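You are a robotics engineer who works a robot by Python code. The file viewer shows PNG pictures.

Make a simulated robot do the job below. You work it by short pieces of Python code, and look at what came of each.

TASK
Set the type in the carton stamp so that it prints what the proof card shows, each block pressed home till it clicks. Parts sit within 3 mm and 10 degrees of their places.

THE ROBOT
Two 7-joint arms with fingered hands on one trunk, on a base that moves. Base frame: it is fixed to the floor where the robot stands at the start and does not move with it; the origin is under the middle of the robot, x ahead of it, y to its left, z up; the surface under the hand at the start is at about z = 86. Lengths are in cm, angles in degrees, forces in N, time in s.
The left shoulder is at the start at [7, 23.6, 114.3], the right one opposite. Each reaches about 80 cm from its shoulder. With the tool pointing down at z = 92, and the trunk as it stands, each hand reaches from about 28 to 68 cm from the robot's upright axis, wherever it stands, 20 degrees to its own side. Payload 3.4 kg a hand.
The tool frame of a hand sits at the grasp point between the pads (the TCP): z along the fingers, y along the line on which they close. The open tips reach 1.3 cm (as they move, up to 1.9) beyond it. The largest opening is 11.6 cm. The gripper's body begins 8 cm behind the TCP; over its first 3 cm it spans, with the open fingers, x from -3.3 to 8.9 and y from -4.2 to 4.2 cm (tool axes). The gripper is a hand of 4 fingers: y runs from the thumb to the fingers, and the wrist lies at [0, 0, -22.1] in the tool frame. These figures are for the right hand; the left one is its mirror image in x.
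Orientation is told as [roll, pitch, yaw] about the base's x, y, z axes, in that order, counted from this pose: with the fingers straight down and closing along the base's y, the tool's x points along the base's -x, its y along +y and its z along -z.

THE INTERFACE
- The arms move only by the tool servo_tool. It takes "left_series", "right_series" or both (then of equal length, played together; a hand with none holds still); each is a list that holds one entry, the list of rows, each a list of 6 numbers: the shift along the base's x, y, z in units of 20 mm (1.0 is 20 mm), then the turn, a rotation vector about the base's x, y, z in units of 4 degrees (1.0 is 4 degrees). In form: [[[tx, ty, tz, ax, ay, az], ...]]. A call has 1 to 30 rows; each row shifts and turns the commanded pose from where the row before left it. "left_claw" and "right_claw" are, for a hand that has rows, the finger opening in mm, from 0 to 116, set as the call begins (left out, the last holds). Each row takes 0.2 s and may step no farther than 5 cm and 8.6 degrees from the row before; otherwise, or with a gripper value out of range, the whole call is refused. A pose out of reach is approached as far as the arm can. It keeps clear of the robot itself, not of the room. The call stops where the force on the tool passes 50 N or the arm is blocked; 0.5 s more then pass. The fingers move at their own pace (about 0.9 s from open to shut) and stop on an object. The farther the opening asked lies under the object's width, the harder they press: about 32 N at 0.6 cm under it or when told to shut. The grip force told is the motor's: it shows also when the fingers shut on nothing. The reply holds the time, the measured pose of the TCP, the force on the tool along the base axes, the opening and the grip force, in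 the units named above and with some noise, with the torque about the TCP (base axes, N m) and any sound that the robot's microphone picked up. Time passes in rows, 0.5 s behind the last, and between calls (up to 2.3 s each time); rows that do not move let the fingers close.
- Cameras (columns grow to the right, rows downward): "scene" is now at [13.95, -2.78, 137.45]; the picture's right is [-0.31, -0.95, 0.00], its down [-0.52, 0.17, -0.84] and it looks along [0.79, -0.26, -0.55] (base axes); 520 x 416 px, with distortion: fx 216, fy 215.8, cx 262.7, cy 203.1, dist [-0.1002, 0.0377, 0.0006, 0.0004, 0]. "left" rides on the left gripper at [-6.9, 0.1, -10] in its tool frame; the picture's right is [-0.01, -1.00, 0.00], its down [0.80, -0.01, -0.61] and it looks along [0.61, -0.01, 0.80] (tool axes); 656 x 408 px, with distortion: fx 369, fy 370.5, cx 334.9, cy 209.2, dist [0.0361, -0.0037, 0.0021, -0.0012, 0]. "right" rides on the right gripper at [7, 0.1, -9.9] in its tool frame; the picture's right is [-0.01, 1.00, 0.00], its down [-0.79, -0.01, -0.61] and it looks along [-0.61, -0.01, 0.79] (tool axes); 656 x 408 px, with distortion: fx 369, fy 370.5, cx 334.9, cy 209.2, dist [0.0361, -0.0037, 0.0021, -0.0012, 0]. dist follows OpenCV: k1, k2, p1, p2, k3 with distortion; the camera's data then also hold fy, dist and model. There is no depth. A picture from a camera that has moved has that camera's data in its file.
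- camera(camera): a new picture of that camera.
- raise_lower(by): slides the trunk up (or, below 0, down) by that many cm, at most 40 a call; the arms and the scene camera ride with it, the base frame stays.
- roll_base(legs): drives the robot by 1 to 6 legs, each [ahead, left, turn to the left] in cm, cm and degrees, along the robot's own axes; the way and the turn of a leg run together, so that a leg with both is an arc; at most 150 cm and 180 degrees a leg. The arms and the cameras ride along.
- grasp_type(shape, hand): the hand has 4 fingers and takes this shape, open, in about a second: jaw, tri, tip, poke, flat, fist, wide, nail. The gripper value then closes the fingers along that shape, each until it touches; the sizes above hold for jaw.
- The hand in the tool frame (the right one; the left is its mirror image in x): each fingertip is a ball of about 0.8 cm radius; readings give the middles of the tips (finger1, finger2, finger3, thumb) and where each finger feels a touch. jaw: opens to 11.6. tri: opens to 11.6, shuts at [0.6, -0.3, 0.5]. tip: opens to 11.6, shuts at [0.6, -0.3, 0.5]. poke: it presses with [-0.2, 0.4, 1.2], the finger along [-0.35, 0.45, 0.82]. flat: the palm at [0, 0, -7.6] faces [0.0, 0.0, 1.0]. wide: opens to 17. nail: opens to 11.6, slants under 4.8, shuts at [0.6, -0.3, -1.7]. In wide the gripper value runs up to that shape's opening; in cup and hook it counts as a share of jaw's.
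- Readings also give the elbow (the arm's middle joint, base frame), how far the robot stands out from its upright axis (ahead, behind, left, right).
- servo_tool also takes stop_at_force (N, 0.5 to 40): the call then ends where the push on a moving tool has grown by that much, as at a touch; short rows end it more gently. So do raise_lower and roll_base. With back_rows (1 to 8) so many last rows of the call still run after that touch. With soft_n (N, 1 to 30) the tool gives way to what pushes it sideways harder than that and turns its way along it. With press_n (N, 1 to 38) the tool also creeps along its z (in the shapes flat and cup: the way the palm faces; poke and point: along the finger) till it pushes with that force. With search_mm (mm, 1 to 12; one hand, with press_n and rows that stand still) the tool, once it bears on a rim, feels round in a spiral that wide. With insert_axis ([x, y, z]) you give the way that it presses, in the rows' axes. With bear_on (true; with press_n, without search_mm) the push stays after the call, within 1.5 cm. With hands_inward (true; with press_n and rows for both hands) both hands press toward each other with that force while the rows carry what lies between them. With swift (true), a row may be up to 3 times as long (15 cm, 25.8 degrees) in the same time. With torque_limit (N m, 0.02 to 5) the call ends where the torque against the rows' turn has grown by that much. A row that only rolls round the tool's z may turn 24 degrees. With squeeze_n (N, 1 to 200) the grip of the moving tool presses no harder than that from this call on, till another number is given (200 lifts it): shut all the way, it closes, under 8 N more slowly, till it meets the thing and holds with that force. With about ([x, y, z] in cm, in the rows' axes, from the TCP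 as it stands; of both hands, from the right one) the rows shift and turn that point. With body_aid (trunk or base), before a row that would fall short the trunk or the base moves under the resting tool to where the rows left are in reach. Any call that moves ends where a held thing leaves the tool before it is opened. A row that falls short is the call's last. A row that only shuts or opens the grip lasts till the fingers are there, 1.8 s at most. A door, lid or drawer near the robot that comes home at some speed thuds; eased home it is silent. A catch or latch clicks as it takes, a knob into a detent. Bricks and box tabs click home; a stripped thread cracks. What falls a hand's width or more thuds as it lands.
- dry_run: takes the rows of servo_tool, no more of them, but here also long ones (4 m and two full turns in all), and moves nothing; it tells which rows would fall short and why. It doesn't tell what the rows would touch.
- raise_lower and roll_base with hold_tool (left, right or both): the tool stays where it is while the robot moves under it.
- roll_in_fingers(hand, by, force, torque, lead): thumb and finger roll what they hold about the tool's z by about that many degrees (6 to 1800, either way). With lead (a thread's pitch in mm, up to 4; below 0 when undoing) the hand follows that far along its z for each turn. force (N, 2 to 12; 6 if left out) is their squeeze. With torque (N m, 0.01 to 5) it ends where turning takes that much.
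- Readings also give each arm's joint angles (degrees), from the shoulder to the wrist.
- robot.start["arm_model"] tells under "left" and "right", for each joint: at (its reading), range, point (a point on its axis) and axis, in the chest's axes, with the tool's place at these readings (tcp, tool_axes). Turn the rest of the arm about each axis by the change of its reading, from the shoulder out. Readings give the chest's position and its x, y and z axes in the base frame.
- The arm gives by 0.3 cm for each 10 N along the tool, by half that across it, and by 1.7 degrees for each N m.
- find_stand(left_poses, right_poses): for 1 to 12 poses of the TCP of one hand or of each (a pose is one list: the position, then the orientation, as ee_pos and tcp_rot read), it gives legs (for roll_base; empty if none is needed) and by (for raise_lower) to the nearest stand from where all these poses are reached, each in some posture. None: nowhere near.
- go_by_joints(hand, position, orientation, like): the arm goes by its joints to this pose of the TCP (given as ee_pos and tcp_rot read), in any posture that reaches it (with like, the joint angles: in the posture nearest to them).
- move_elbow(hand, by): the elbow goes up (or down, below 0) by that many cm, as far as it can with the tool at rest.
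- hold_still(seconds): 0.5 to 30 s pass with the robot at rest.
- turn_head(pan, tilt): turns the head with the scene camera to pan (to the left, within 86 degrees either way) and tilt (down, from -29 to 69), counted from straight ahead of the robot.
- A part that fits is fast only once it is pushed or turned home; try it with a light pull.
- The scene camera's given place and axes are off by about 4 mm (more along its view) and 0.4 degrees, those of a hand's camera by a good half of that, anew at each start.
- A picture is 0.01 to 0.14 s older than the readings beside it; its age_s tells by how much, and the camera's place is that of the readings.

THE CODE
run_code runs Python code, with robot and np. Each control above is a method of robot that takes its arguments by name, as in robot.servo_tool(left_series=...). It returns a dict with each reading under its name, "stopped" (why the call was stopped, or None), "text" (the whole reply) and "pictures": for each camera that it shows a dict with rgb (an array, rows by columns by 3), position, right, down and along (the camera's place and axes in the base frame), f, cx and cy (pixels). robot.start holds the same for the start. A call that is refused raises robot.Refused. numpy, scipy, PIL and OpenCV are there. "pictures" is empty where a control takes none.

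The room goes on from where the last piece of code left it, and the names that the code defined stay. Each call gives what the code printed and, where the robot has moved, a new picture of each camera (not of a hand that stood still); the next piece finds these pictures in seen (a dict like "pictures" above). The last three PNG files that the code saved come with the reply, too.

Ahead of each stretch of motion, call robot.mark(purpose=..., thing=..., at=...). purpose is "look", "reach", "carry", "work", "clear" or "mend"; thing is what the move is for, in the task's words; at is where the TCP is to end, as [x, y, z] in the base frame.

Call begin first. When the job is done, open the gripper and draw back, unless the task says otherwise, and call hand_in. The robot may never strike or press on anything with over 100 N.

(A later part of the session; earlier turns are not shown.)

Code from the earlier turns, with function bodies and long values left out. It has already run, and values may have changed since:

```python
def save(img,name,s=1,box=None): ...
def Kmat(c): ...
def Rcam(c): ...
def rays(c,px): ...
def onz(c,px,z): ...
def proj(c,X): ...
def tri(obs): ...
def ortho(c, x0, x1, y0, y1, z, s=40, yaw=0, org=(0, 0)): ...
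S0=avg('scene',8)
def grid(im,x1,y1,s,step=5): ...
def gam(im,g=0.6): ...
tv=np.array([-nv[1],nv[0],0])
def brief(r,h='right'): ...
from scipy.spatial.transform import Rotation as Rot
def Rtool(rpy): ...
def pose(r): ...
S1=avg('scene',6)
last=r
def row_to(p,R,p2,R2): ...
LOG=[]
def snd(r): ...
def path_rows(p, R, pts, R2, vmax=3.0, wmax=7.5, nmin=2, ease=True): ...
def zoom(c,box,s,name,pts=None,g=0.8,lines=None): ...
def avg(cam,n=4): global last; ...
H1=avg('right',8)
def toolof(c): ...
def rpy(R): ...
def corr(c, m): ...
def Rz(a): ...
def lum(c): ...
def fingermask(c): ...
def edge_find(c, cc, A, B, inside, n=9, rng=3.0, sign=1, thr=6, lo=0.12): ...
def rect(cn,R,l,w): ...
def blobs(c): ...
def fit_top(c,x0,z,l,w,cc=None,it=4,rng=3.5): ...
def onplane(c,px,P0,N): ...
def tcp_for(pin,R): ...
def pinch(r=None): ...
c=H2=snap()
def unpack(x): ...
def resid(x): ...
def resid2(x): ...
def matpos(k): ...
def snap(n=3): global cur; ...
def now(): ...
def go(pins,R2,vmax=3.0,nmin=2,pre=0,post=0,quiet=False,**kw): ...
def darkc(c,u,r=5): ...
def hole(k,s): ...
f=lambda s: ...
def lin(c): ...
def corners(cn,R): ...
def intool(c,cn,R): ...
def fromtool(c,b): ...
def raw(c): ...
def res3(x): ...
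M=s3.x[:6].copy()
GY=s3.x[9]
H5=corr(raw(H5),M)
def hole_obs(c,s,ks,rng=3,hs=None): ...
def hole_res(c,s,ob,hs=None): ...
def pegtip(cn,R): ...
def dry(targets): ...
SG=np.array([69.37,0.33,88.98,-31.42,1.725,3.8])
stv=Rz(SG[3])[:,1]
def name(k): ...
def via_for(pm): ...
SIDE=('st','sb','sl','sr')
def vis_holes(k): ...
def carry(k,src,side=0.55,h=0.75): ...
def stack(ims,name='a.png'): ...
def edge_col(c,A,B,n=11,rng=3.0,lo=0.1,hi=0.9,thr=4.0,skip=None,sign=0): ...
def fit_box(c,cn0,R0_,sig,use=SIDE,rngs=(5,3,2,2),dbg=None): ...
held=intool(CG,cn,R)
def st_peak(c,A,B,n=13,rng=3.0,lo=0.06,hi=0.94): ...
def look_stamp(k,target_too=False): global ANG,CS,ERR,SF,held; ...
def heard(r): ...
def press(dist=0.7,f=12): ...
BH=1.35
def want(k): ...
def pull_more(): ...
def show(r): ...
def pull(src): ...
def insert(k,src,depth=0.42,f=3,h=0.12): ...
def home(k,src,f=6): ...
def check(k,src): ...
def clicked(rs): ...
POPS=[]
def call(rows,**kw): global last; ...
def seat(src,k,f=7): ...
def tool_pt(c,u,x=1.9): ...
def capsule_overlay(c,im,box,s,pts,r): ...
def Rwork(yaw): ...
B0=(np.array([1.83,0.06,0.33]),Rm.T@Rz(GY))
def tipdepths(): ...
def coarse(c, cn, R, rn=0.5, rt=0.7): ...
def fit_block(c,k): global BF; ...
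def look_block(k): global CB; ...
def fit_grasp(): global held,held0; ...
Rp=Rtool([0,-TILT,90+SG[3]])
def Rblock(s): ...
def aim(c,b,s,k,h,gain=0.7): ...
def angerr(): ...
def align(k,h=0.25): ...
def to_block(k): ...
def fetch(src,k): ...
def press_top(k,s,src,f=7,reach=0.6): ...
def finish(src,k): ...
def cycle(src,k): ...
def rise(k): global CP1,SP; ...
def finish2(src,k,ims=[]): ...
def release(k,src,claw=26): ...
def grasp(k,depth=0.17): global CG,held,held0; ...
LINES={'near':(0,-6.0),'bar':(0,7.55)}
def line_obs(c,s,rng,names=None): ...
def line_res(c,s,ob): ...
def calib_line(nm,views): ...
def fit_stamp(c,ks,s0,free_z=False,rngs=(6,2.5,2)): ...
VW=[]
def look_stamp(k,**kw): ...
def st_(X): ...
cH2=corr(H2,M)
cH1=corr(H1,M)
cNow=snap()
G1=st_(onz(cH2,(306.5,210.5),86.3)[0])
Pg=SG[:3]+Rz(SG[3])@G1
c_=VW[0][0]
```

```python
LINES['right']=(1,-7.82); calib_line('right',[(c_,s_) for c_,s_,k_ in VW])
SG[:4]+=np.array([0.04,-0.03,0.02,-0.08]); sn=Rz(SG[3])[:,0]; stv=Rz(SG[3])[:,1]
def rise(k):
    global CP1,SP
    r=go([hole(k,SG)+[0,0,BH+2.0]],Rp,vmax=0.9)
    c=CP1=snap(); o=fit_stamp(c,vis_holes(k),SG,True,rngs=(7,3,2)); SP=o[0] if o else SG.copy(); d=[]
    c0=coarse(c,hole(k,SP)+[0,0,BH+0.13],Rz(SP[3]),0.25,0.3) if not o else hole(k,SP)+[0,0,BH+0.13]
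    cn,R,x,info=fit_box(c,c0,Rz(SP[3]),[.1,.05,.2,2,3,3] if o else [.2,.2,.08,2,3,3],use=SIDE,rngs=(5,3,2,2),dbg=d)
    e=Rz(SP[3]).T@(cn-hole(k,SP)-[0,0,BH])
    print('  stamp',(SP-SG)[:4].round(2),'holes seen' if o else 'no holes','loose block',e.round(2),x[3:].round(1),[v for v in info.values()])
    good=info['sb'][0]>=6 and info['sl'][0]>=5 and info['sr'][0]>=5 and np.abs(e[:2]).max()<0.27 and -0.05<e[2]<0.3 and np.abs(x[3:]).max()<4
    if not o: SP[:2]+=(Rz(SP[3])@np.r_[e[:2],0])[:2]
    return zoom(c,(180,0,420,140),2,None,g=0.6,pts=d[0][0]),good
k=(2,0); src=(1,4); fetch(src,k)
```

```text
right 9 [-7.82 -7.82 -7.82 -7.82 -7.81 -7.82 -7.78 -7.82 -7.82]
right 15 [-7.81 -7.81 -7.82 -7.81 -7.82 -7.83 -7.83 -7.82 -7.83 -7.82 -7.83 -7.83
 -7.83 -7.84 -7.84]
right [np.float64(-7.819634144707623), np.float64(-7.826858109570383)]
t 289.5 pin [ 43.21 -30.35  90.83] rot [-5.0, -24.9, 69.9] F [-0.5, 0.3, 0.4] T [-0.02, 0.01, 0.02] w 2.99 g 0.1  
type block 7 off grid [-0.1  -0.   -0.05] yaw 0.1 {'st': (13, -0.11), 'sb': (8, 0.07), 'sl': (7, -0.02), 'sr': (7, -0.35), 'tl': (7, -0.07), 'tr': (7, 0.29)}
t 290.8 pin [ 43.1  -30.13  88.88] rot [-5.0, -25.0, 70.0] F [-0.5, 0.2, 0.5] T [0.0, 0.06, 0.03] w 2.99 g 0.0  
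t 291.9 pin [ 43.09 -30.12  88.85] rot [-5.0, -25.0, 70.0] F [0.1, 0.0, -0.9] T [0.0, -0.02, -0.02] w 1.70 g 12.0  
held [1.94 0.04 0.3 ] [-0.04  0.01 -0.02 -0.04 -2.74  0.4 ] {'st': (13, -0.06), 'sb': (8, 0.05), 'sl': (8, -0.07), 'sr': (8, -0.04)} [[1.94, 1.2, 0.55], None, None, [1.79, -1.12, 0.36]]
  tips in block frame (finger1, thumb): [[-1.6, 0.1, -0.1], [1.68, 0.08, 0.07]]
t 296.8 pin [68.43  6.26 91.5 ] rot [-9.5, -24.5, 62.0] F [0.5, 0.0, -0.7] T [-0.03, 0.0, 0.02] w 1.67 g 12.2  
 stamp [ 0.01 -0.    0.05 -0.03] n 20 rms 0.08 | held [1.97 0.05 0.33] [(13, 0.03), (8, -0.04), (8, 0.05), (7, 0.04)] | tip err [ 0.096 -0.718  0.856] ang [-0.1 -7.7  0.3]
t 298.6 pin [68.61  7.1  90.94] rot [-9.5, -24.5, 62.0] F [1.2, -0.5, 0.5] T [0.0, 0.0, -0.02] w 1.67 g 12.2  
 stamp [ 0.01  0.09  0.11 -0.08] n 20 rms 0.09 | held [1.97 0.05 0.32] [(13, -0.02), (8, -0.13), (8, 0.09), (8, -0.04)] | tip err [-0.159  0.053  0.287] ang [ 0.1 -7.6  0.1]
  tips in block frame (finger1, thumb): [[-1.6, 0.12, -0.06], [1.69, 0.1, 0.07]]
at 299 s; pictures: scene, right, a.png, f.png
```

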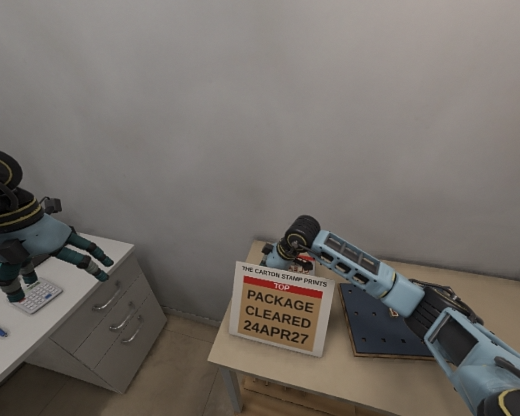

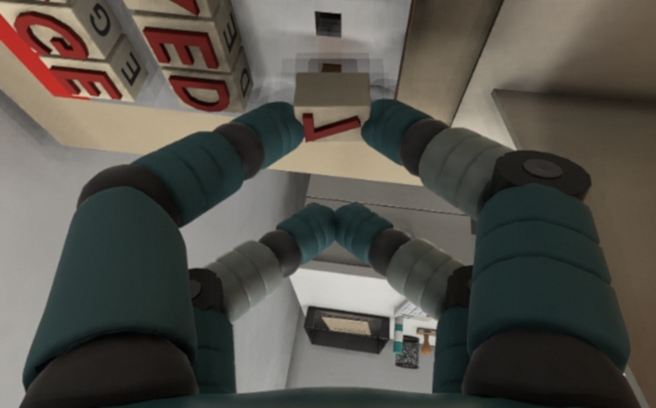

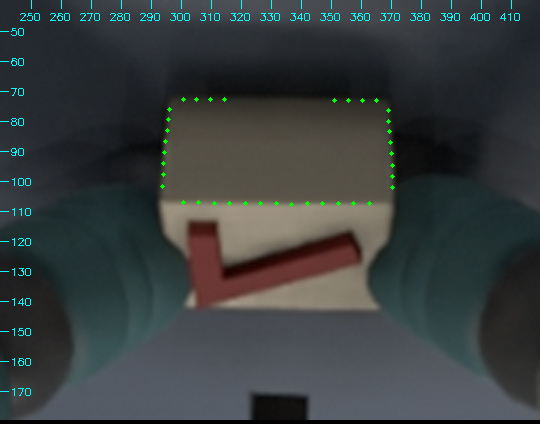

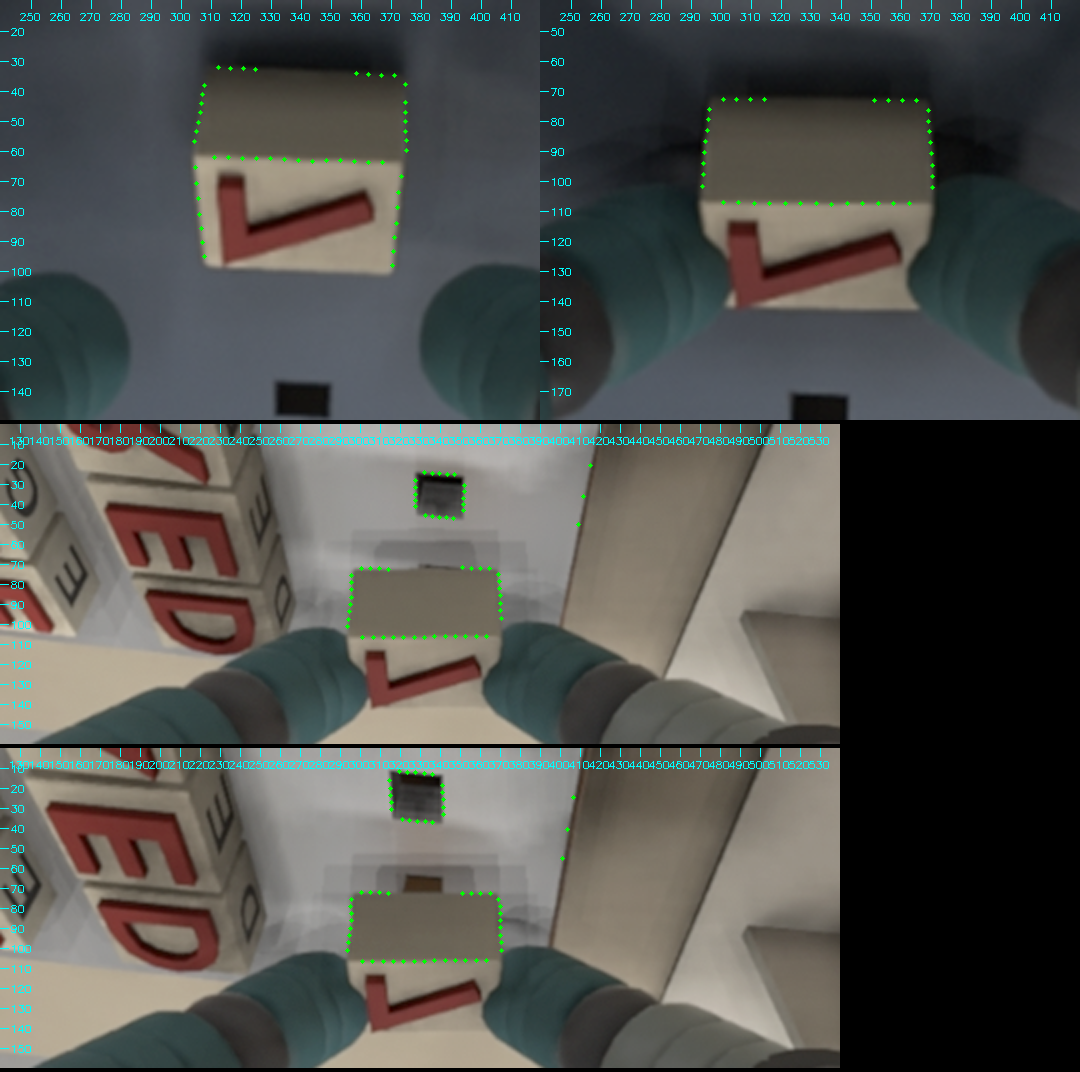

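```python
def arm_clear(r=None):
    r=r or last; p,R=pose(r); w=p+R@np.array([0,0,-22.1]); e=np.array(r['right_elbow'])
    F=e+np.outer(np.linspace(0,1,40),w-e); Cc=np.array([53.2,-2.8,104])+np.outer(np.linspace(0,1,40),np.array([65.9,17.6,104.1])-[53.2,-2.8,104])
    return round(float(np.linalg.norm(F[:,None]-Cc[None],axis=2).min()),1),e,w.round(1)
print(arm_clear(),last['right_joint angles'],last['chest position'])
print([(r_['time'],arm_clear(r_)[0],r_['right_elbow'][2]) for r_ in LOG if pinch(r_)@tv>28][::8])
Sn=avg('scene',3); zoom(Sn,(230,190,450,370),5,'a.png',g=0.7);
```

```text
(6.1, array([ 37.18, -15.11, 106.22]), array([ 61.8,   2.2, 112. ])) [37.4, 41.4, -40.2, 102.7, -124.9, 78.3, 69.7] [15.42, 25.39, 122.0]
[(21.7, 13.5, 116.75), (44.4, 13.0, 116.47), (62.1, 13.1, 116.36), (80.9, 13.7, 116.11), (91.9, 13.5, 116.05), (114.5, 14.2, 116.23), (134.5, 15.0, 116.05), (164.7, 10.4, 114.43), (184.0, 9.7, 113.63), (202.2, 9.5, 113.85), (225.2, 12.5, 112.89), (247.0, 12.3, 112.18), (264.2, 13.7, 111.92), (296.8, 6.6, 106.27)]
at 299 s; pictures: a.png
```

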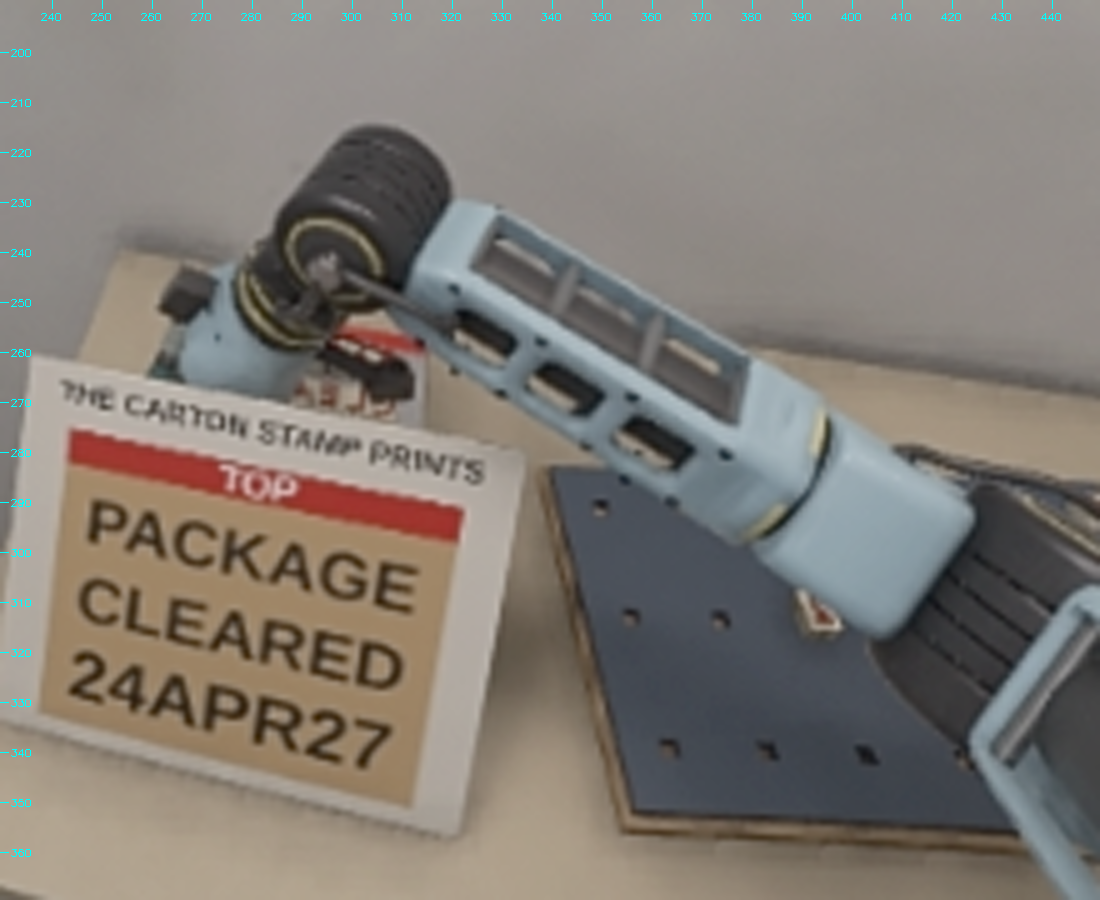

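```python
robot.mark(purpose='carry',thing='type block 7 (elbow clear of the proof card)',at=list(now()[0]))
r=robot.move_elbow(hand='right',by=9); last=r; LOG.append(r); show(r); print(arm_clear(),r['right_joint angles'])
stack([look_stamp(k)])
```

```text
t 300.0 pin [68.63  7.1  90.89] rot [-9.6, -24.5, 62.0] F [-0.4, -0.7, -0.7] T [0.0, 0.02, -0.04] w 1.73 g 11.9  
(9.0, array([ 39.39, -18.31, 114.7 ]), array([ 61.8,   2.2, 112. ])) [64.5, 53.0, -76.5, 102.5, -110.6, 60.3, 79.5]
 stamp [-0.06  0.   -0.06 -0.07] n 20 rms 0.11 | held [ 1.96 -0.03  0.33] [(13, 0.07), (8, -0.02), (8, 0.01), (7, -0.01)] | tip err [-0.068  0.096  0.225] ang [-0.1 -7.7 -0.2]
at 300 s; pictures: scene, a.png
```

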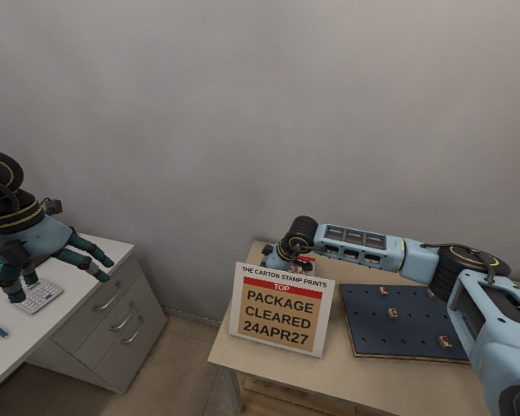

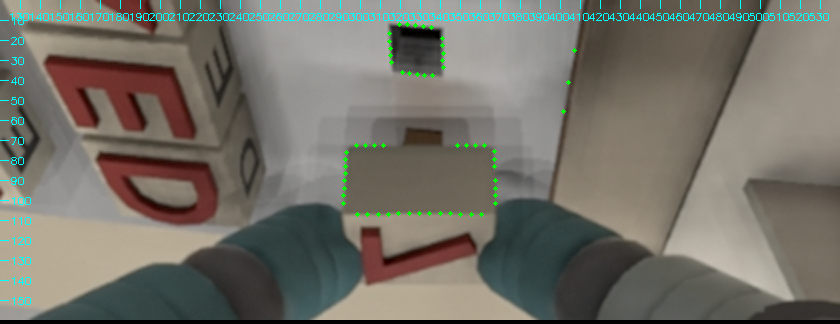

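```python
finish(src,k); print(arm_clear())
```

```text
t 301.6 pin [68.65  7.04 90.37] rot [-9.6, -24.5, 62.0] F [1.5, 0.7, 0.3] T [0.01, -0.02, -0.01] w 1.74 g 11.8  
 stamp [ 0.03 -0.04 -0.06 -0.07] n 20 rms 0.16 | held [ 1.95 -0.07  0.34] [(13, 0.06), (8, -0.05), (8, -0.08), (7, 0.03)] | tip err [ 0.021  0.03  -0.313] ang [-0.1 -6.8  0.8]
t 302.7 pin [68.62  7.04 90.35] rot [-9.5, -24.5, 62.0] F [0.7, 0.5, 0.7] T [0.0, 0.01, 0.02] w 2.39 g 0.1  
  touch None
  tips in block frame (finger1, thumb): [[-1.95, 0.15, -0.16], [2.01, 0.13, 0.11]]
  after opening, block moved [ 0.11  0.02  0.    0.38  2.28 -0.7 ] [(13, -0.04), (8, 0.02), (8, 0.0), (8, 0.06)]
t 303.9 pin [68.62  7.05 90.35] rot [-9.5, -24.5, 62.0] F [0.1, -0.4, 0.5] T [0.02, 0.02, 0.02] w 2.94 g 0.1  
  touch None
  tips in block frame (finger1, thumb): [[-2.26, 0.2, -0.14], [2.16, 0.13, 0.03]]
  after opening, block moved [ 0.15 -0.05  0.05 -0.05  5.08 -2.13] [(13, 0.02), (8, -0.04), (8, 0.01), (8, -0.05)]
t 305.3 pin [68.89  6.86 92.18] rot [-0.1, -25.4, 58.5] F [0.0, -0.9, 1.0] T [0.0, 0.01, -0.02] w 2.99 g 0.1  
  stamp [0. 0. 0. 0.] no holes loose block [-0.08  0.06  0.21] [-0.8 -0.   0.4] [(13, 0.0), (8, -0.02), (8, 0.05), (8, -0.12)]
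   >> 308.7 ['heard: snap']
t 308.7 pin [68.95  6.96 91.49] rot [-0.1, -25.3, 58.5] F [0.4, -1.3, 2.0] T [-0.04, 0.0, 0.05] w 0.00 g 12.3 stopped in row 10 (right hand): the force on the tool changed by as much as was asked; the ['heard: snap']
  height over top 1.14
  pressed block [ 0.   -0.   -0.08  1.   -0.5   0.07] [(12, 0.16), (8, -0.27), (8, 0.42), (8, -0.18)]
SEATED
(10.4, array([ 40.02, -17.8 , 114.77]), array([ 64.8,   0.2, 112.7]))
at 309 s; pictures: scene, right, a.png
```

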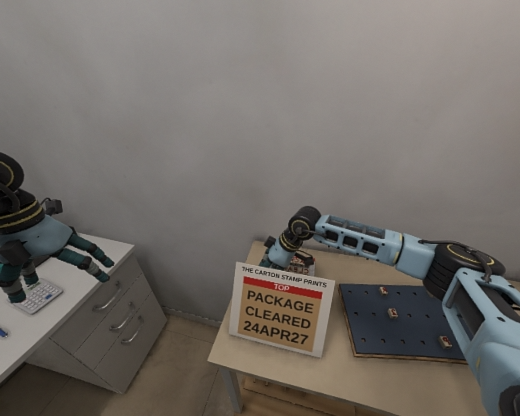

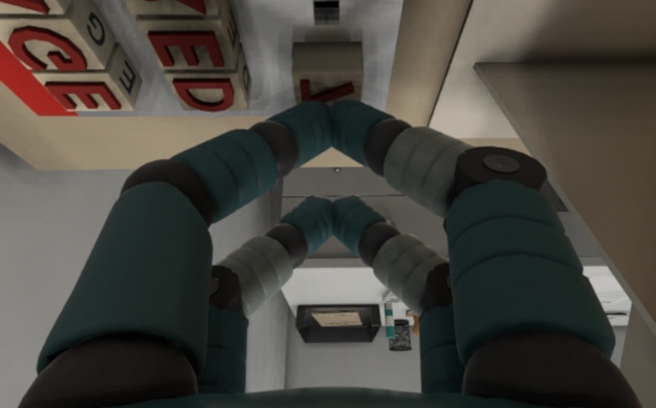

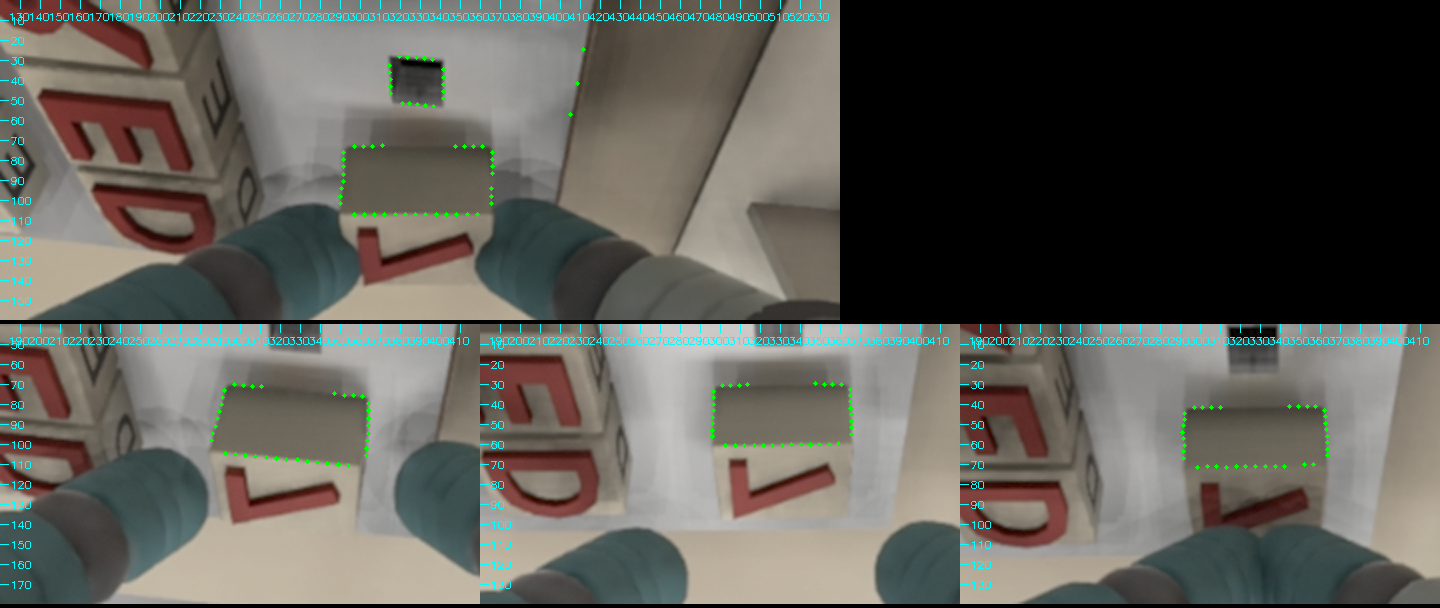

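```python
def release(k,src,claw=27):
    robot.mark(purpose='clear',thing=name(src),at=list(tcp_for(hole(k,SF)+[0,0,BH+2.0],Rp)))
    for i in range(2):
        r=call([[0]*6],right_claw=claw+3*i); show(r); print('  touch',r.get('right_touch')); tipdepths()
        c=snap(); d=[]
        cn,R,x,info=fit_box(c,*fromtool(c,held),[.2,.1,.2,3,6,3],use=SIDE,rngs=(7,5,3,2,2),dbg=d)
        print('  after opening, block moved',x.round(2),[v for v in info.values()])
        free=abs(x[4])>2.0 or x[2]<-0.08 or r['right_width']>=2.5
        if free or POPS: break
    return free,zoom(c,(180,40,420,180),2,None,g=0.6,pts=d[0][0])
def cycle(src,k):
    fetch(src,k); cl=arm_clear(); print('forearm to card',cl)
    if np.abs(ERR[:2]).max()<0.25 and 0.05<ERR[2]<0.5 and np.abs(angerr()).max()<3 and not POPS and cl[0]>6.8: return finish(src,k)
    print('CHECK ALIGNMENT')
cycle((1,2),(2,1))
```

```text
t 313.2 pin [ 46.77 -21.13  90.72] rot [-4.9, -24.8, 70.2] F [-0.4, 0.4, 0.3] T [0.01, 0.03, -0.01] w 3.15 g 0.1  
type block 2 off grid [ 0.1  -0.   -0.11] yaw 0.5 {'st': (13, -0.07), 'sb': (8, 0.19), 'sl': (7, -0.05), 'sr': (7, 0.26), 'tl': (7, -0.06), 'tr': (7, 0.05)}
t 314.5 pin [ 46.99 -20.88  88.94] rot [-4.9, -24.8, 70.3] F [-0.3, 0.1, 0.0] T [0.01, 0.04, 0.0] w 3.15 g 0.0  
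t 315.8 pin [ 47.01 -20.88  88.94] rot [-4.9, -24.8, 70.3] F [0.4, 0.0, 0.1] T [-0.01, 0.01, -0.01] w 1.48 g 11.8  
held [1.85 0.11 0.4 ] [-0.02  0.05 -0.08 -0.19 -1.86  0.38] {'st': (13, -0.13), 'sb': (8, 0.06), 'sl': (8, -0.0), 'sr': (8, 0.02)} [[1.95, 1.27, 0.54], None, None, [1.86, -1.07, 0.37]]
  tips in block frame (finger1, thumb): [[-1.67, 0.04, -0.14], [1.57, 0.1, 0.09]]
t 319.2 pin [67.59  4.89 91.5 ] rot [-10.4, -24.6, 63.0] F [0.1, -0.5, -0.1] T [0.03, 0.02, 0.02] w 1.46 g 12.1  
 stamp [-0.03 -0.11  0.05 -0.12] n 20 rms 0.37 | held [1.87 0.12 0.39] [(13, -0.07), (8, 0.05), (8, 0.03), (8, -0.02)] | tip err [-0.004 -0.632  0.872] ang [-0.5 -7.8  0.5]
t 320.2 pin [67.87  5.32 90.76] rot [-10.4, -24.6, 63.0] F [1.4, -0.8, 0.2] T [0.02, -0.02, 0.02] w 1.45 g 12.0  
 stamp [-0.05  0.04  0.06 -0.2 ] n 15 rms 0.16 | held [1.88 0.1  0.38] [(13, 0.09), (8, -0.01), (8, 0.11), (8, -0.09)] | tip err [ 0.052 -0.035  0.122] ang [-0.2 -7.9  0.1]
  tips in block frame (finger1, thumb): [[-1.68, 0.05, -0.17], [1.56, 0.15, 0.05]]
forearm to card (8.8, array([ 37.55, -19.51, 114.63]), array([ 60.8,   0.5, 111.8]))
t 321.8 pin [67.97  5.39 90.39] rot [-10.4, -24.6, 63.0] F [-0.2, -0.5, -0.1] T [-0.01, -0.03, -0.02] w 1.44 g 12.0  
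 stamp [ 0.04  0.01 -0.01 -0.1 ] n 20 rms 0.24 | held [1.86 0.09 0.42] [(13, -0.08), (8, 0.07), (8, -0.08), (7, 0.2)] | tip err [ 0.033  0.078 -0.311] ang [-0.9 -7.1  0.7]
t 323.3 pin [67.96  5.44 90.36] rot [-10.4, -24.6, 63.0] F [-0.8, 0.6, 0.2] T [-0.01, -0.01, -0.04] w 2.69 g 0.1  
  touch [None, None, None, [2.3, -2.74, 0.79]]
  tips in block frame (finger1, thumb): [[-2.06, 0.08, -0.21], [2.24, 0.04, 0.09]]
  after opening, block moved [ 0.16 -0.13  0.    0.25  3.08 -2.16] [(13, 0.02), (8, -0.0), (8, 0.47), (8, -0.09)]
t 324.5 pin [67.8   5.28 92.22] rot [0.2, -24.8, 58.3] F [-0.3, -0.4, -0.3] T [0.01, 0.02, 0.02] w 2.70 g 0.1  
  stamp [0. 0. 0. 0.] no holes loose block [-0.03 -0.01  0.05] [-0.2 -0.6  1.6] [(13, 0.04), (8, 0.06), (8, -0.12), (8, 0.06)]
   >> 328.0 ['heard: snap']
t 328.0 pin [67.97  5.3  91.51] rot [0.1, -24.7, 58.3] F [1.0, 0.7, 2.1] T [0.03, 0.03, 0.02] w 0.01 g 11.6 stopped in row 11 (right hand): the force on the tool changed by as much as was asked; the ['heard: snap']
  height over top 1.16
  pressed block [-0.04 -0.01 -0.12  0.32 -0.57  0.78] [(4, 1.14), (8, -0.11), (8, 0.29), (8, -0.27)]
SEATED
at 328 s; pictures: scene, right, f.png, a.png
```

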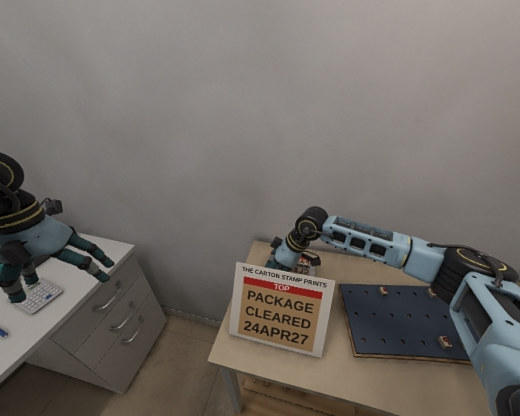

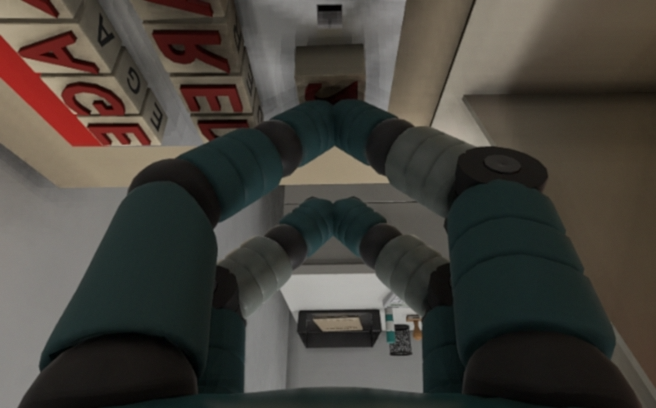

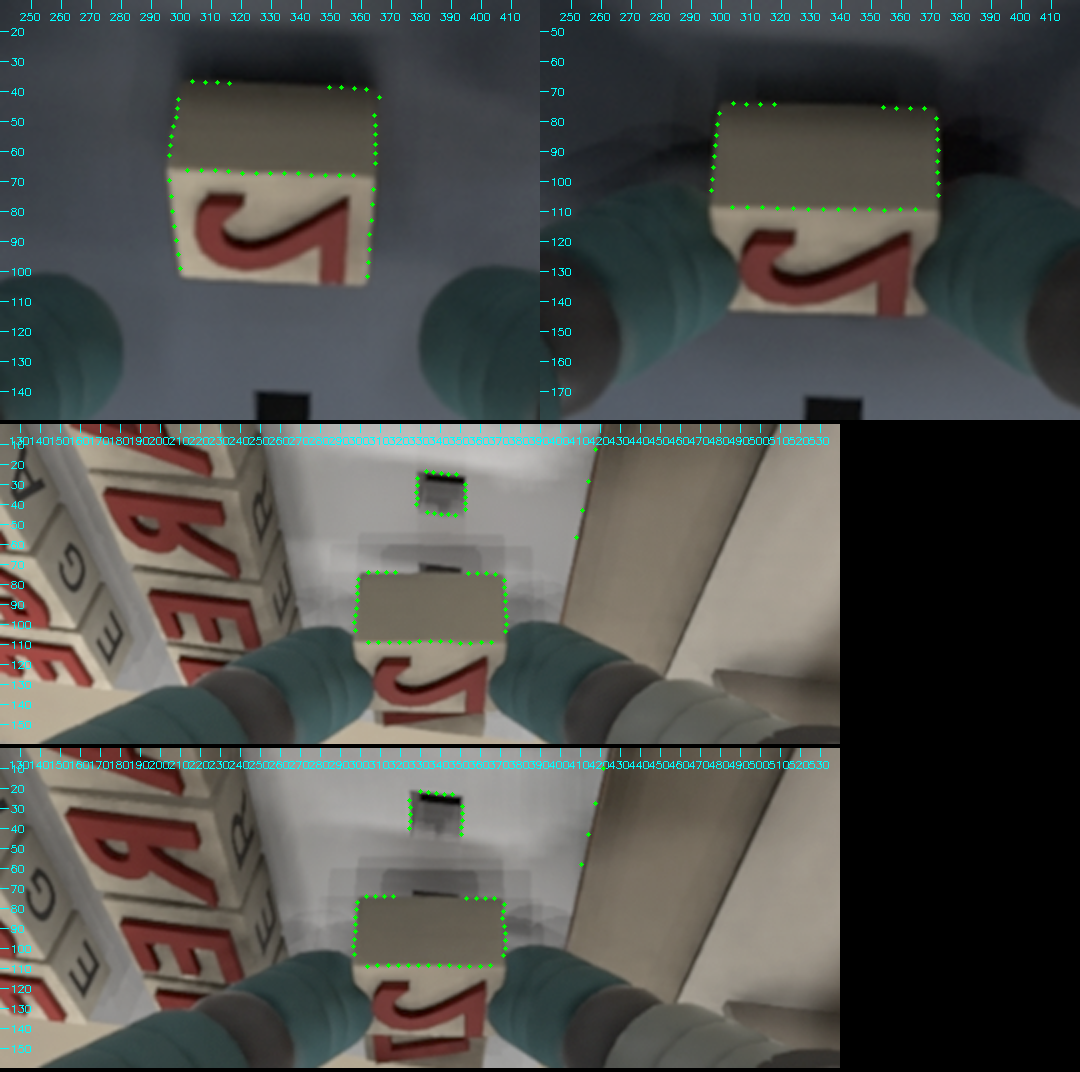

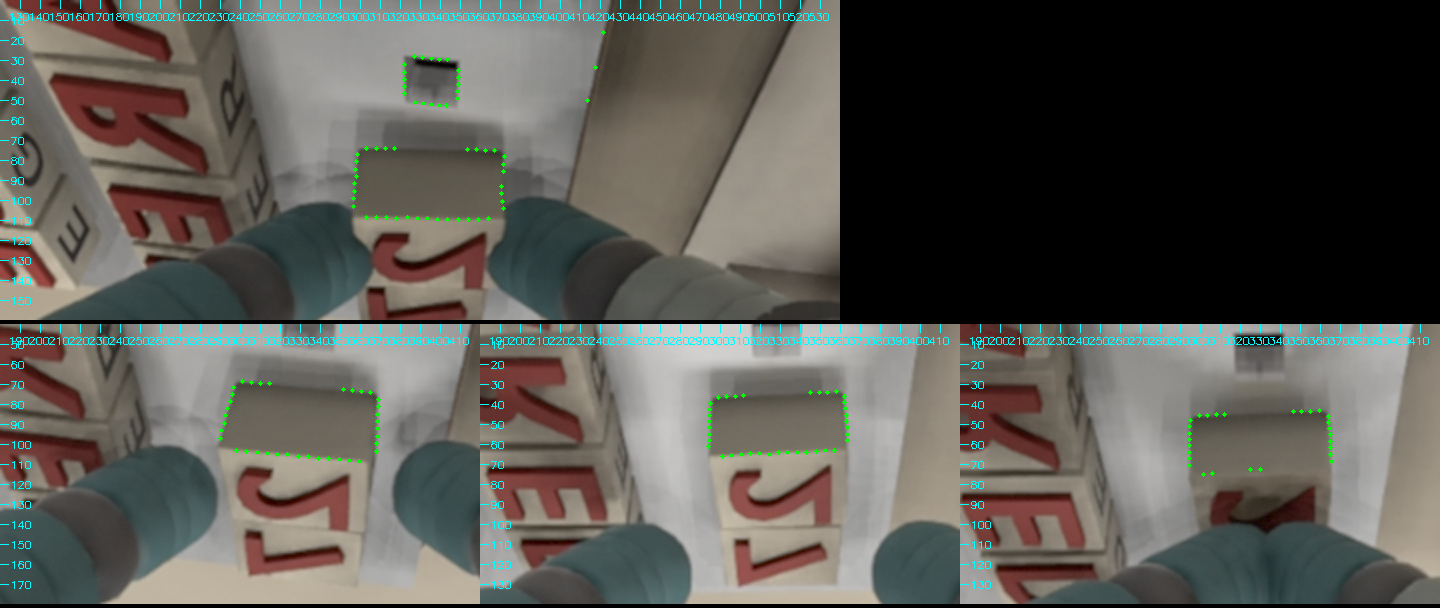

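```python
_rel=release
def release(k,src): return _rel(k,src,claw=26 if held[0][1]>0.05 else 27)
def finish(src,k):
    ims=[insert(k,src,depth=0.25,f=2.5)]
    if ERR[2]>-0.13 and np.abs(ERR[:2]).max()<0.25:
        print('on the rim: again'); ims.append(insert(k,src,depth=0.27,f=3))
    if ERR[2]>-0.13 or np.abs(ERR[:2]).max()>0.2 or POPS or heard(last):
        print('NOT IN / CHECK'); stack(ims); return False
    return finish2(src,k,ims)
cycle((0,2),(2,2))
```

```text
t 332.4 pin [ 53.48 -23.64  90.98] rot [-4.9, -25.3, 70.0] F [1.2, 0.6, 0.5] T [-0.02, 0.0, -0.04] w 2.80 g 0.0  
type block R off grid [0.07 0.07 0.02] yaw 0.3 {'st': (13, 0.21), 'sb': (8, -0.17), 'sl': (8, 0.04), 'sr': (7, -0.14), 'tl': (7, 0.06), 'tr': (7, 0.01)}
t 334.0 pin [ 53.34 -23.43  88.88] rot [-4.9, -25.5, 70.1] F [0.4, 0.9, 1.6] T [0.04, 0.1, -0.05] w 2.83 g 0.0  
t 335.1 pin [ 53.31 -23.43  88.85] rot [-4.9, -25.4, 70.1] F [-0.1, -1.0, 1.8] T [0.01, 0.02, 0.0] w 1.58 g 5.2  
held [ 1.71 -0.01  0.07] [-0.01 -0.36  0.29 -0.47 -2.66 -0.14] {'st': (11, -0.07), 'sb': (3, 0.43), 'sl': (8, 0.11), 'sr': (8, -0.02)} [[1.86, 1.16, 0.6], None, None, [1.8, -1.13, 0.43]]
Traceback (most recent call last):
  File "code78", line 13, in cycle
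    fetch(src,k); cl=arm_clear(); print('forearm to card',cl)
    ~~~~~^^^^^^^
  File "code59", line 24, in fetch
    i0=to_block(src); i1=grasp(src,0.15); i2=carry(k,src); i3=align(k); tipdepths()
                         ~~~~~^^^^^^^^^^
  File "code66", line 11, in grasp
    CG=snap(); im=fit_grasp(); tipdepths(); return im
                  ~~~~~~~~~^^
  File "code53", line 35, in fit_grasp
    assert info['st'][0]>8 and info['sb'][0]>5
           ^^^^^^^^^^^^^^^^^^^^^^^^^^^^^^^^^^^
AssertionError
at 335 s; pictures: scene, right, a.png
```

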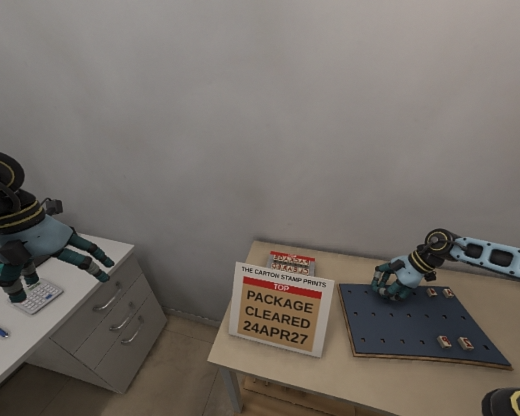

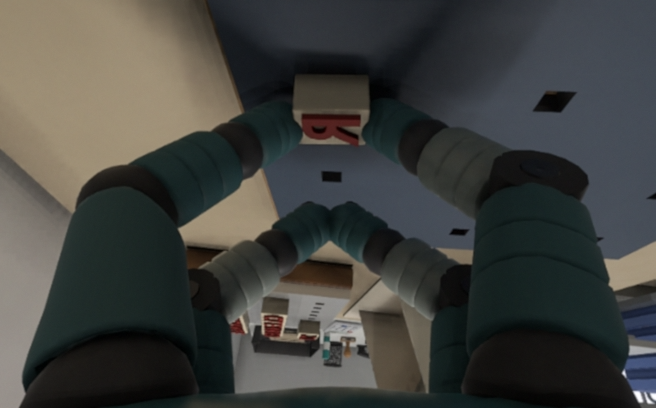

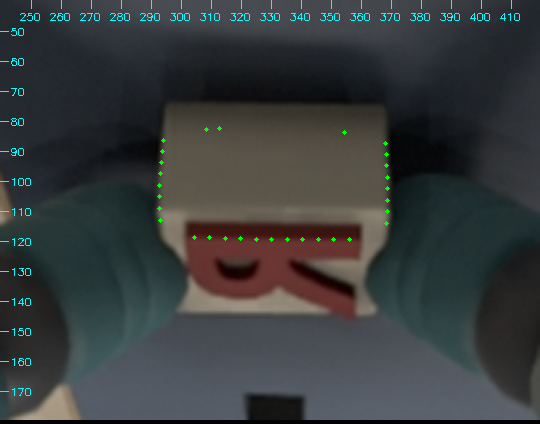

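```python
def fit_grasp():
    global held,held0
    c=CG; best=None; b=fromtool(c,B0)[0]
    for cn0 in [b]+[b+Rz(GY)[:,1]*dt for dt in (-.2,.2,-.4,.4)]:
        try:
            d=[]; cn,R,x,info=fit_box(c,cn0,Rz(GY),[.2,.2,.2,0.5,1.5,2],use=SIDE,dbg=d,rngs=(5,3,2,2))
        except Exception: continue
        sc=info['st'][0]+2*info['sb'][0]+info['sl'][0]+info['sr'][0]-8*sum(abs(v[1]) for v in info.values())
        if best is None or sc>best[0]+0.5: best=(sc,cn,R,x,info,d)
    sc,cn,R,x,info,d=best; held=held0=intool(c,cn,R)
    print('held',held[0].round(2),x.round(2),info,last.get('right_touch'))
    im=zoom(c,(240,40,420,180),3,None,pts=d[0][0]); stack([im])
    assert info['st'][0]>8 and info['sb'][0]>5
    return im
k=(2,2); src=(0,2)
i1=fit_grasp(); tipdepths(); assert abs(held[0][0]-1.85)<0.2 and 0.15<held[0][2]<0.55
i2=carry(k,src); i3=align(k); stack([i1,i2,i3],'f.png'); cl=arm_clear(); print(cl)
if np.abs(ERR[:2]).max()<0.25 and 0.05<ERR[2]<0.5 and np.abs(angerr()).max()<3 and not POPS and cl[0]>6.8: finish(src,k)
```

```text
held [1.89 0.   0.36] [ 0.06  0.36 -0.05  0.65 -2.85  0.25] {'st': (13, 0.18), 'sb': (8, -0.16), 'sl': (8, 0.01), 'sr': (8, -0.03)} [[1.86, 1.16, 0.6], None, None, [1.8, -1.13, 0.43]]
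  tips in block frame (finger1, thumb): [[-1.59, -0.03, -0.2], [1.53, 0.09, 0.02]]
t 338.2 pin [66.5   3.56 91.31] rot [-9.3, -24.4, 62.3] F [0.8, 0.9, -0.5] T [0.02, -0.01, -0.04] w 1.55 g 5.4  
 stamp [ 0.05  0.07  0.02 -0.08] n 20 rms 0.14 | held [ 1.92 -0.05  0.33] [(13, -0.13), (8, 0.07), (8, 0.04), (7, -0.04)] | tip err [-0.005 -0.615  0.689] ang [-0.4 -7.5  0.1]
t 339.2 pin [66.97  4.17 90.9 ] rot [-9.3, -24.3, 62.2] F [0.4, -0.4, -0.3] T [0.01, -0.01, 0.01] w 1.55 g 5.3  
 stamp [ 0.06 -0.02 -0.05 -0.17] n 20 rms 0.09 | held [ 1.92 -0.05  0.33] [(13, -0.07), (8, 0.05), (8, 0.04), (7, -0.07)] | tip err [0.079 0.075 0.356] ang [-0.4 -7.4 -0. ]
(9.0, array([ 36.64, -20.25, 114.61]), array([ 60.3,  -0.7, 112. ]))
t 341.0 pin [66.83  4.12 90.3 ] rot [-9.3, -24.4, 62.3] F [0.5, -0.3, -1.0] T [-0.03, -0.02, 0.0] w 1.55 g 5.6  
 stamp [-0.06 -0.07  0.05 -0.08] n 20 rms 0.08 | held [ 1.92 -0.06  0.32] [(13, -0.08), (8, 0.02), (8, 0.07), (5, -0.24)] | tip err [ 0.028  0.011 -0.291] ang [-0.3 -7.5  0. ]
t 343.2 pin [66.8   4.07 90.26] rot [-9.3, -24.4, 62.3] F [-0.4, 0.6, 0.2] T [0.0, -0.01, 0.0] w 2.64 g 0.0  
  touch None
  tips in block frame (finger1, thumb): [[-2.19, 0.07, -0.17], [2.13, 0.17, -0.08]]
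  after opening, block moved [ 0.15 -0.03  0.04  0.72  4.87 -1.11] [(13, 0.01), (8, 0.0), (8, 0.02), (8, -0.02)]
t 344.5 pin [67.05  3.92 92.36] rot [-0.4, -25.1, 58.5] F [-0.8, -0.4, 0.0] T [0.05, 0.01, -0.03] w 2.64 g 0.0  
  stamp [0. 0. 0. 0.] no holes loose block [ 0.05 -0.    0.13] [ 0.2 -0.2  0.7] [(13, 0.01), (8, -0.01), (8, -0.0), (8, -0.01)]
   >> 347.8 ['heard: snap']
t 347.8 pin [67.09  3.88 91.57] rot [-0.3, -24.8, 58.5] F [0.3, 0.6, 1.9] T [-0.01, 0.02, 0.01] w 0.00 g 12.1 stopped in row 10 (right hand): the force on the tool changed by as much as was asked; the ['heard: snap']
  height over top 1.22
  pressed block [-0.09 -0.01 -0.02 -0.05 -0.43  0.12] [(1, 2.84), (8, 0.0), (8, 0.18), (8, -0.13)]
SEATED
at 348 s; pictures: scene, right, f.png, a.png
```

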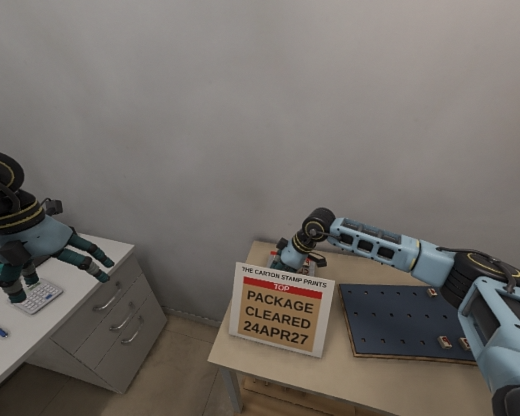

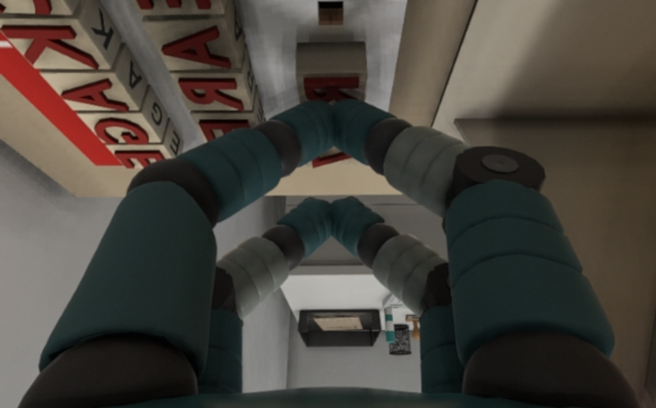

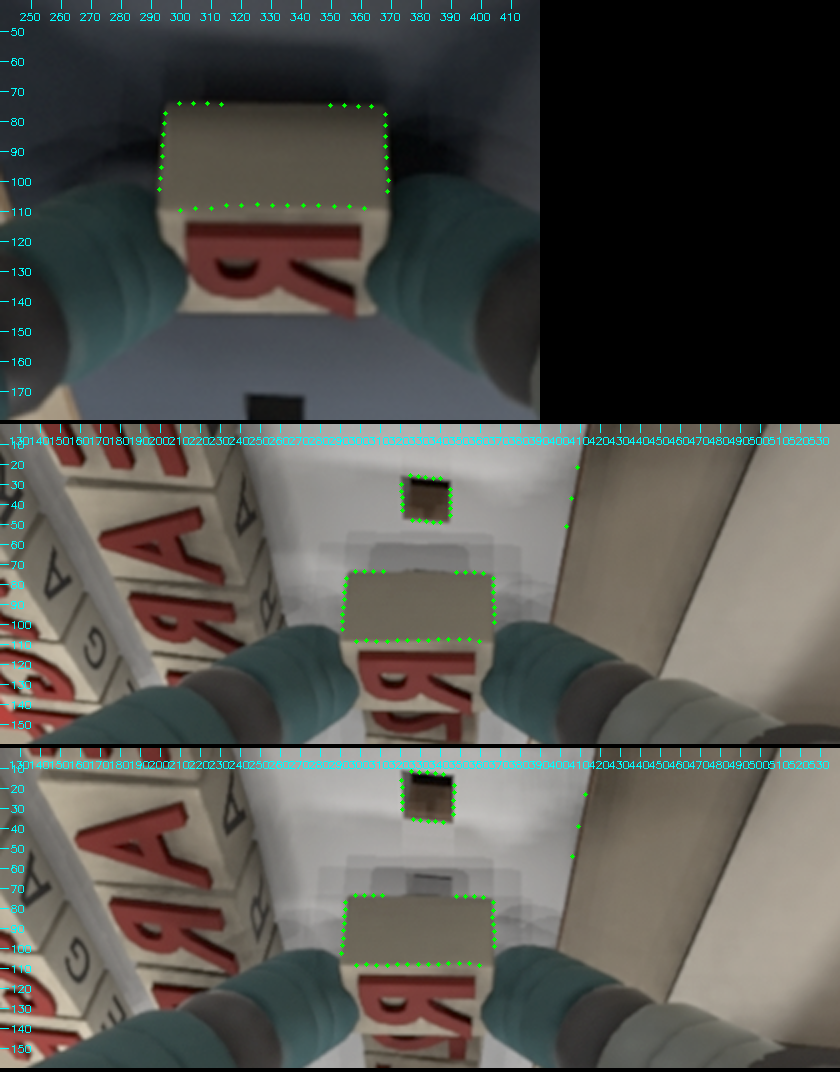

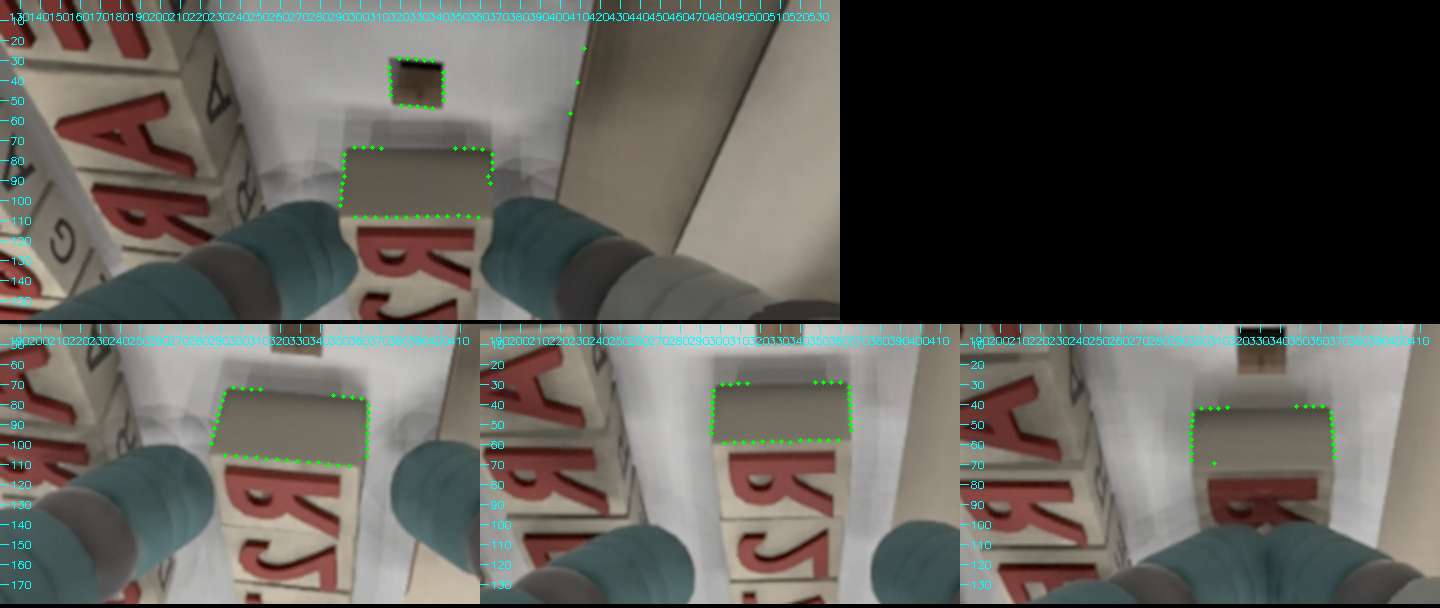

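```python
cycle((2,4),(2,3))
```

```text
t 352.6 pin [ 36.78 -27.78  90.88] rot [-4.6, -24.9, 70.1] F [-0.3, -0.1, 0.8] T [-0.01, 0.0, 0.0] w 2.91 g 0.0  
type block P off grid [ 0.04 -0.07 -0.23] yaw 0.3 {'st': (13, 0.04), 'sb': (8, 0.03), 'sl': (7, -0.02), 'sr': (6, -0.1), 'tl': (7, -0.14), 'tr': (7, 0.22)}
t 354.2 pin [ 36.53 -27.5   88.78] rot [-4.6, -24.8, 70.1] F [1.0, -0.1, 1.1] T [-0.03, -0.01, 0.01] w 2.91 g 0.1  
t 355.3 pin [ 36.52 -27.5   88.76] rot [-4.6, -24.8, 70.1] F [0.6, -0.4, -0.1] T [0.0, 0.02, -0.01] w 1.76 g 12.0  
held [1.84 0.06 0.27] [-0.   -0.04  0.05  0.11 -2.98  0.79] {'st': (13, 0.05), 'sb': (8, -0.03), 'sl': (8, 0.04), 'sr': (8, -0.08)} [[1.88, 1.16, 0.41], None, None, [1.75, -0.98, 0.42]]
  tips in block frame (finger1, thumb): [[-1.61, 0.01, -0.15], [1.67, 0.04, -0.01]]
t 359.3 pin [65.58  2.12 91.23] rot [-9.2, -24.8, 61.7] F [0.7, -0.3, -0.1] T [0.04, -0.06, 0.02] w 1.76 g 12.4  
 stamp [-0.1   0.01 -0.   -0.01] n 20 rms 0.14 | held [1.85 0.06 0.29] [(13, 0.03), (8, -0.01), (7, -0.02), (6, -0.02)] | tip err [-0.139 -0.515  0.731] ang [ 0.6 -7.7 -0.3]
t 360.1 pin [66.01  2.42 90.67] rot [-9.2, -24.8, 61.8] F [-0.1, 0.6, -0.3] T [0.0, 0.02, 0.01] w 1.76 g 11.8  
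 stamp [ 0.14 -0.07 -0.12 -0.18] n 19 rms 0.19 | held [1.86 0.06 0.28] [(13, 0.04), (8, -0.04), (7, -0.0), (7, 0.07)] | tip err [ 0.076 -0.014  0.218] ang [ 0.4 -7.8 -0.5]
  tips in block frame (finger1, thumb): [[-1.61, 0.01, -0.11], [1.67, 0.07, -0.02]]
forearm to card (8.8, array([ 34.79, -21.01, 113.85]), array([ 59.2,  -2.6, 111.7]))
t 361.5 pin [66.11  2.54 90.28] rot [-9.2, -24.8, 61.7] F [0.1, 0.4, 0.0] T [0.02, 0.01, 0.01] w 1.76 g 12.1  
 stamp [-0.06 -0.    0.04 -0.04] n 19 rms 0.20 | held [1.87 0.05 0.26] [(13, 0.03), (8, 0.02), (7, -0.06), (6, -0.06)] | tip err [ 0.023  0.041 -0.165] ang [ 0.4 -7.3 -0. ]
t 363.0 pin [66.1   2.55 90.25] rot [-9.2, -24.8, 61.7] F [0.3, -1.3, 0.2] T [0.01, 0.01, 0.02] w 2.69 g 0.0  
  touch None
  tips in block frame (finger1, thumb): [[-2.08, 0.07, -0.17], [2.17, 0.09, -0.05]]
  after opening, block moved [ 0.15 -0.07 -0.09 -0.61  5.22 -1.44] [(13, 0.02), (8, 0.0), (8, 0.03), (8, 0.01)]
t 364.2 pin [66.37  2.31 92.28] rot [-0.1, -25.0, 58.7] F [-0.3, -0.3, 0.2] T [-0.01, 0.0, -0.04] w 2.77 g 0.1  
  stamp [0. 0. 0. 0.] no holes loose block [-0.11  0.11  0.13] [-0.1 -0.3  0.5] [(13, -0.0), (8, 0.05), (8, 0.01), (8, -0.01)]
   >> 368.0 ['heard: snap']
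t 368.0 pin [66.11  2.44 91.49] rot [-0.3, -24.9, 58.7] F [0.9, 0.2, 2.9] T [-0.04, 0.01, 0.01] w 0.00 g 11.6 stopped in row 11 (right hand): the force on the tool changed by as much as was asked; the ['heard: snap']
  height over top 1.14
  pressed block [ 0.14  0.01  0.04  0.05 -0.2  -0.2 ] [(8, -0.04), (0, 0.0), (8, -0.12), (8, 0.12)]
SEATED
at 368 s; pictures: scene, right, f.png, a.png
```

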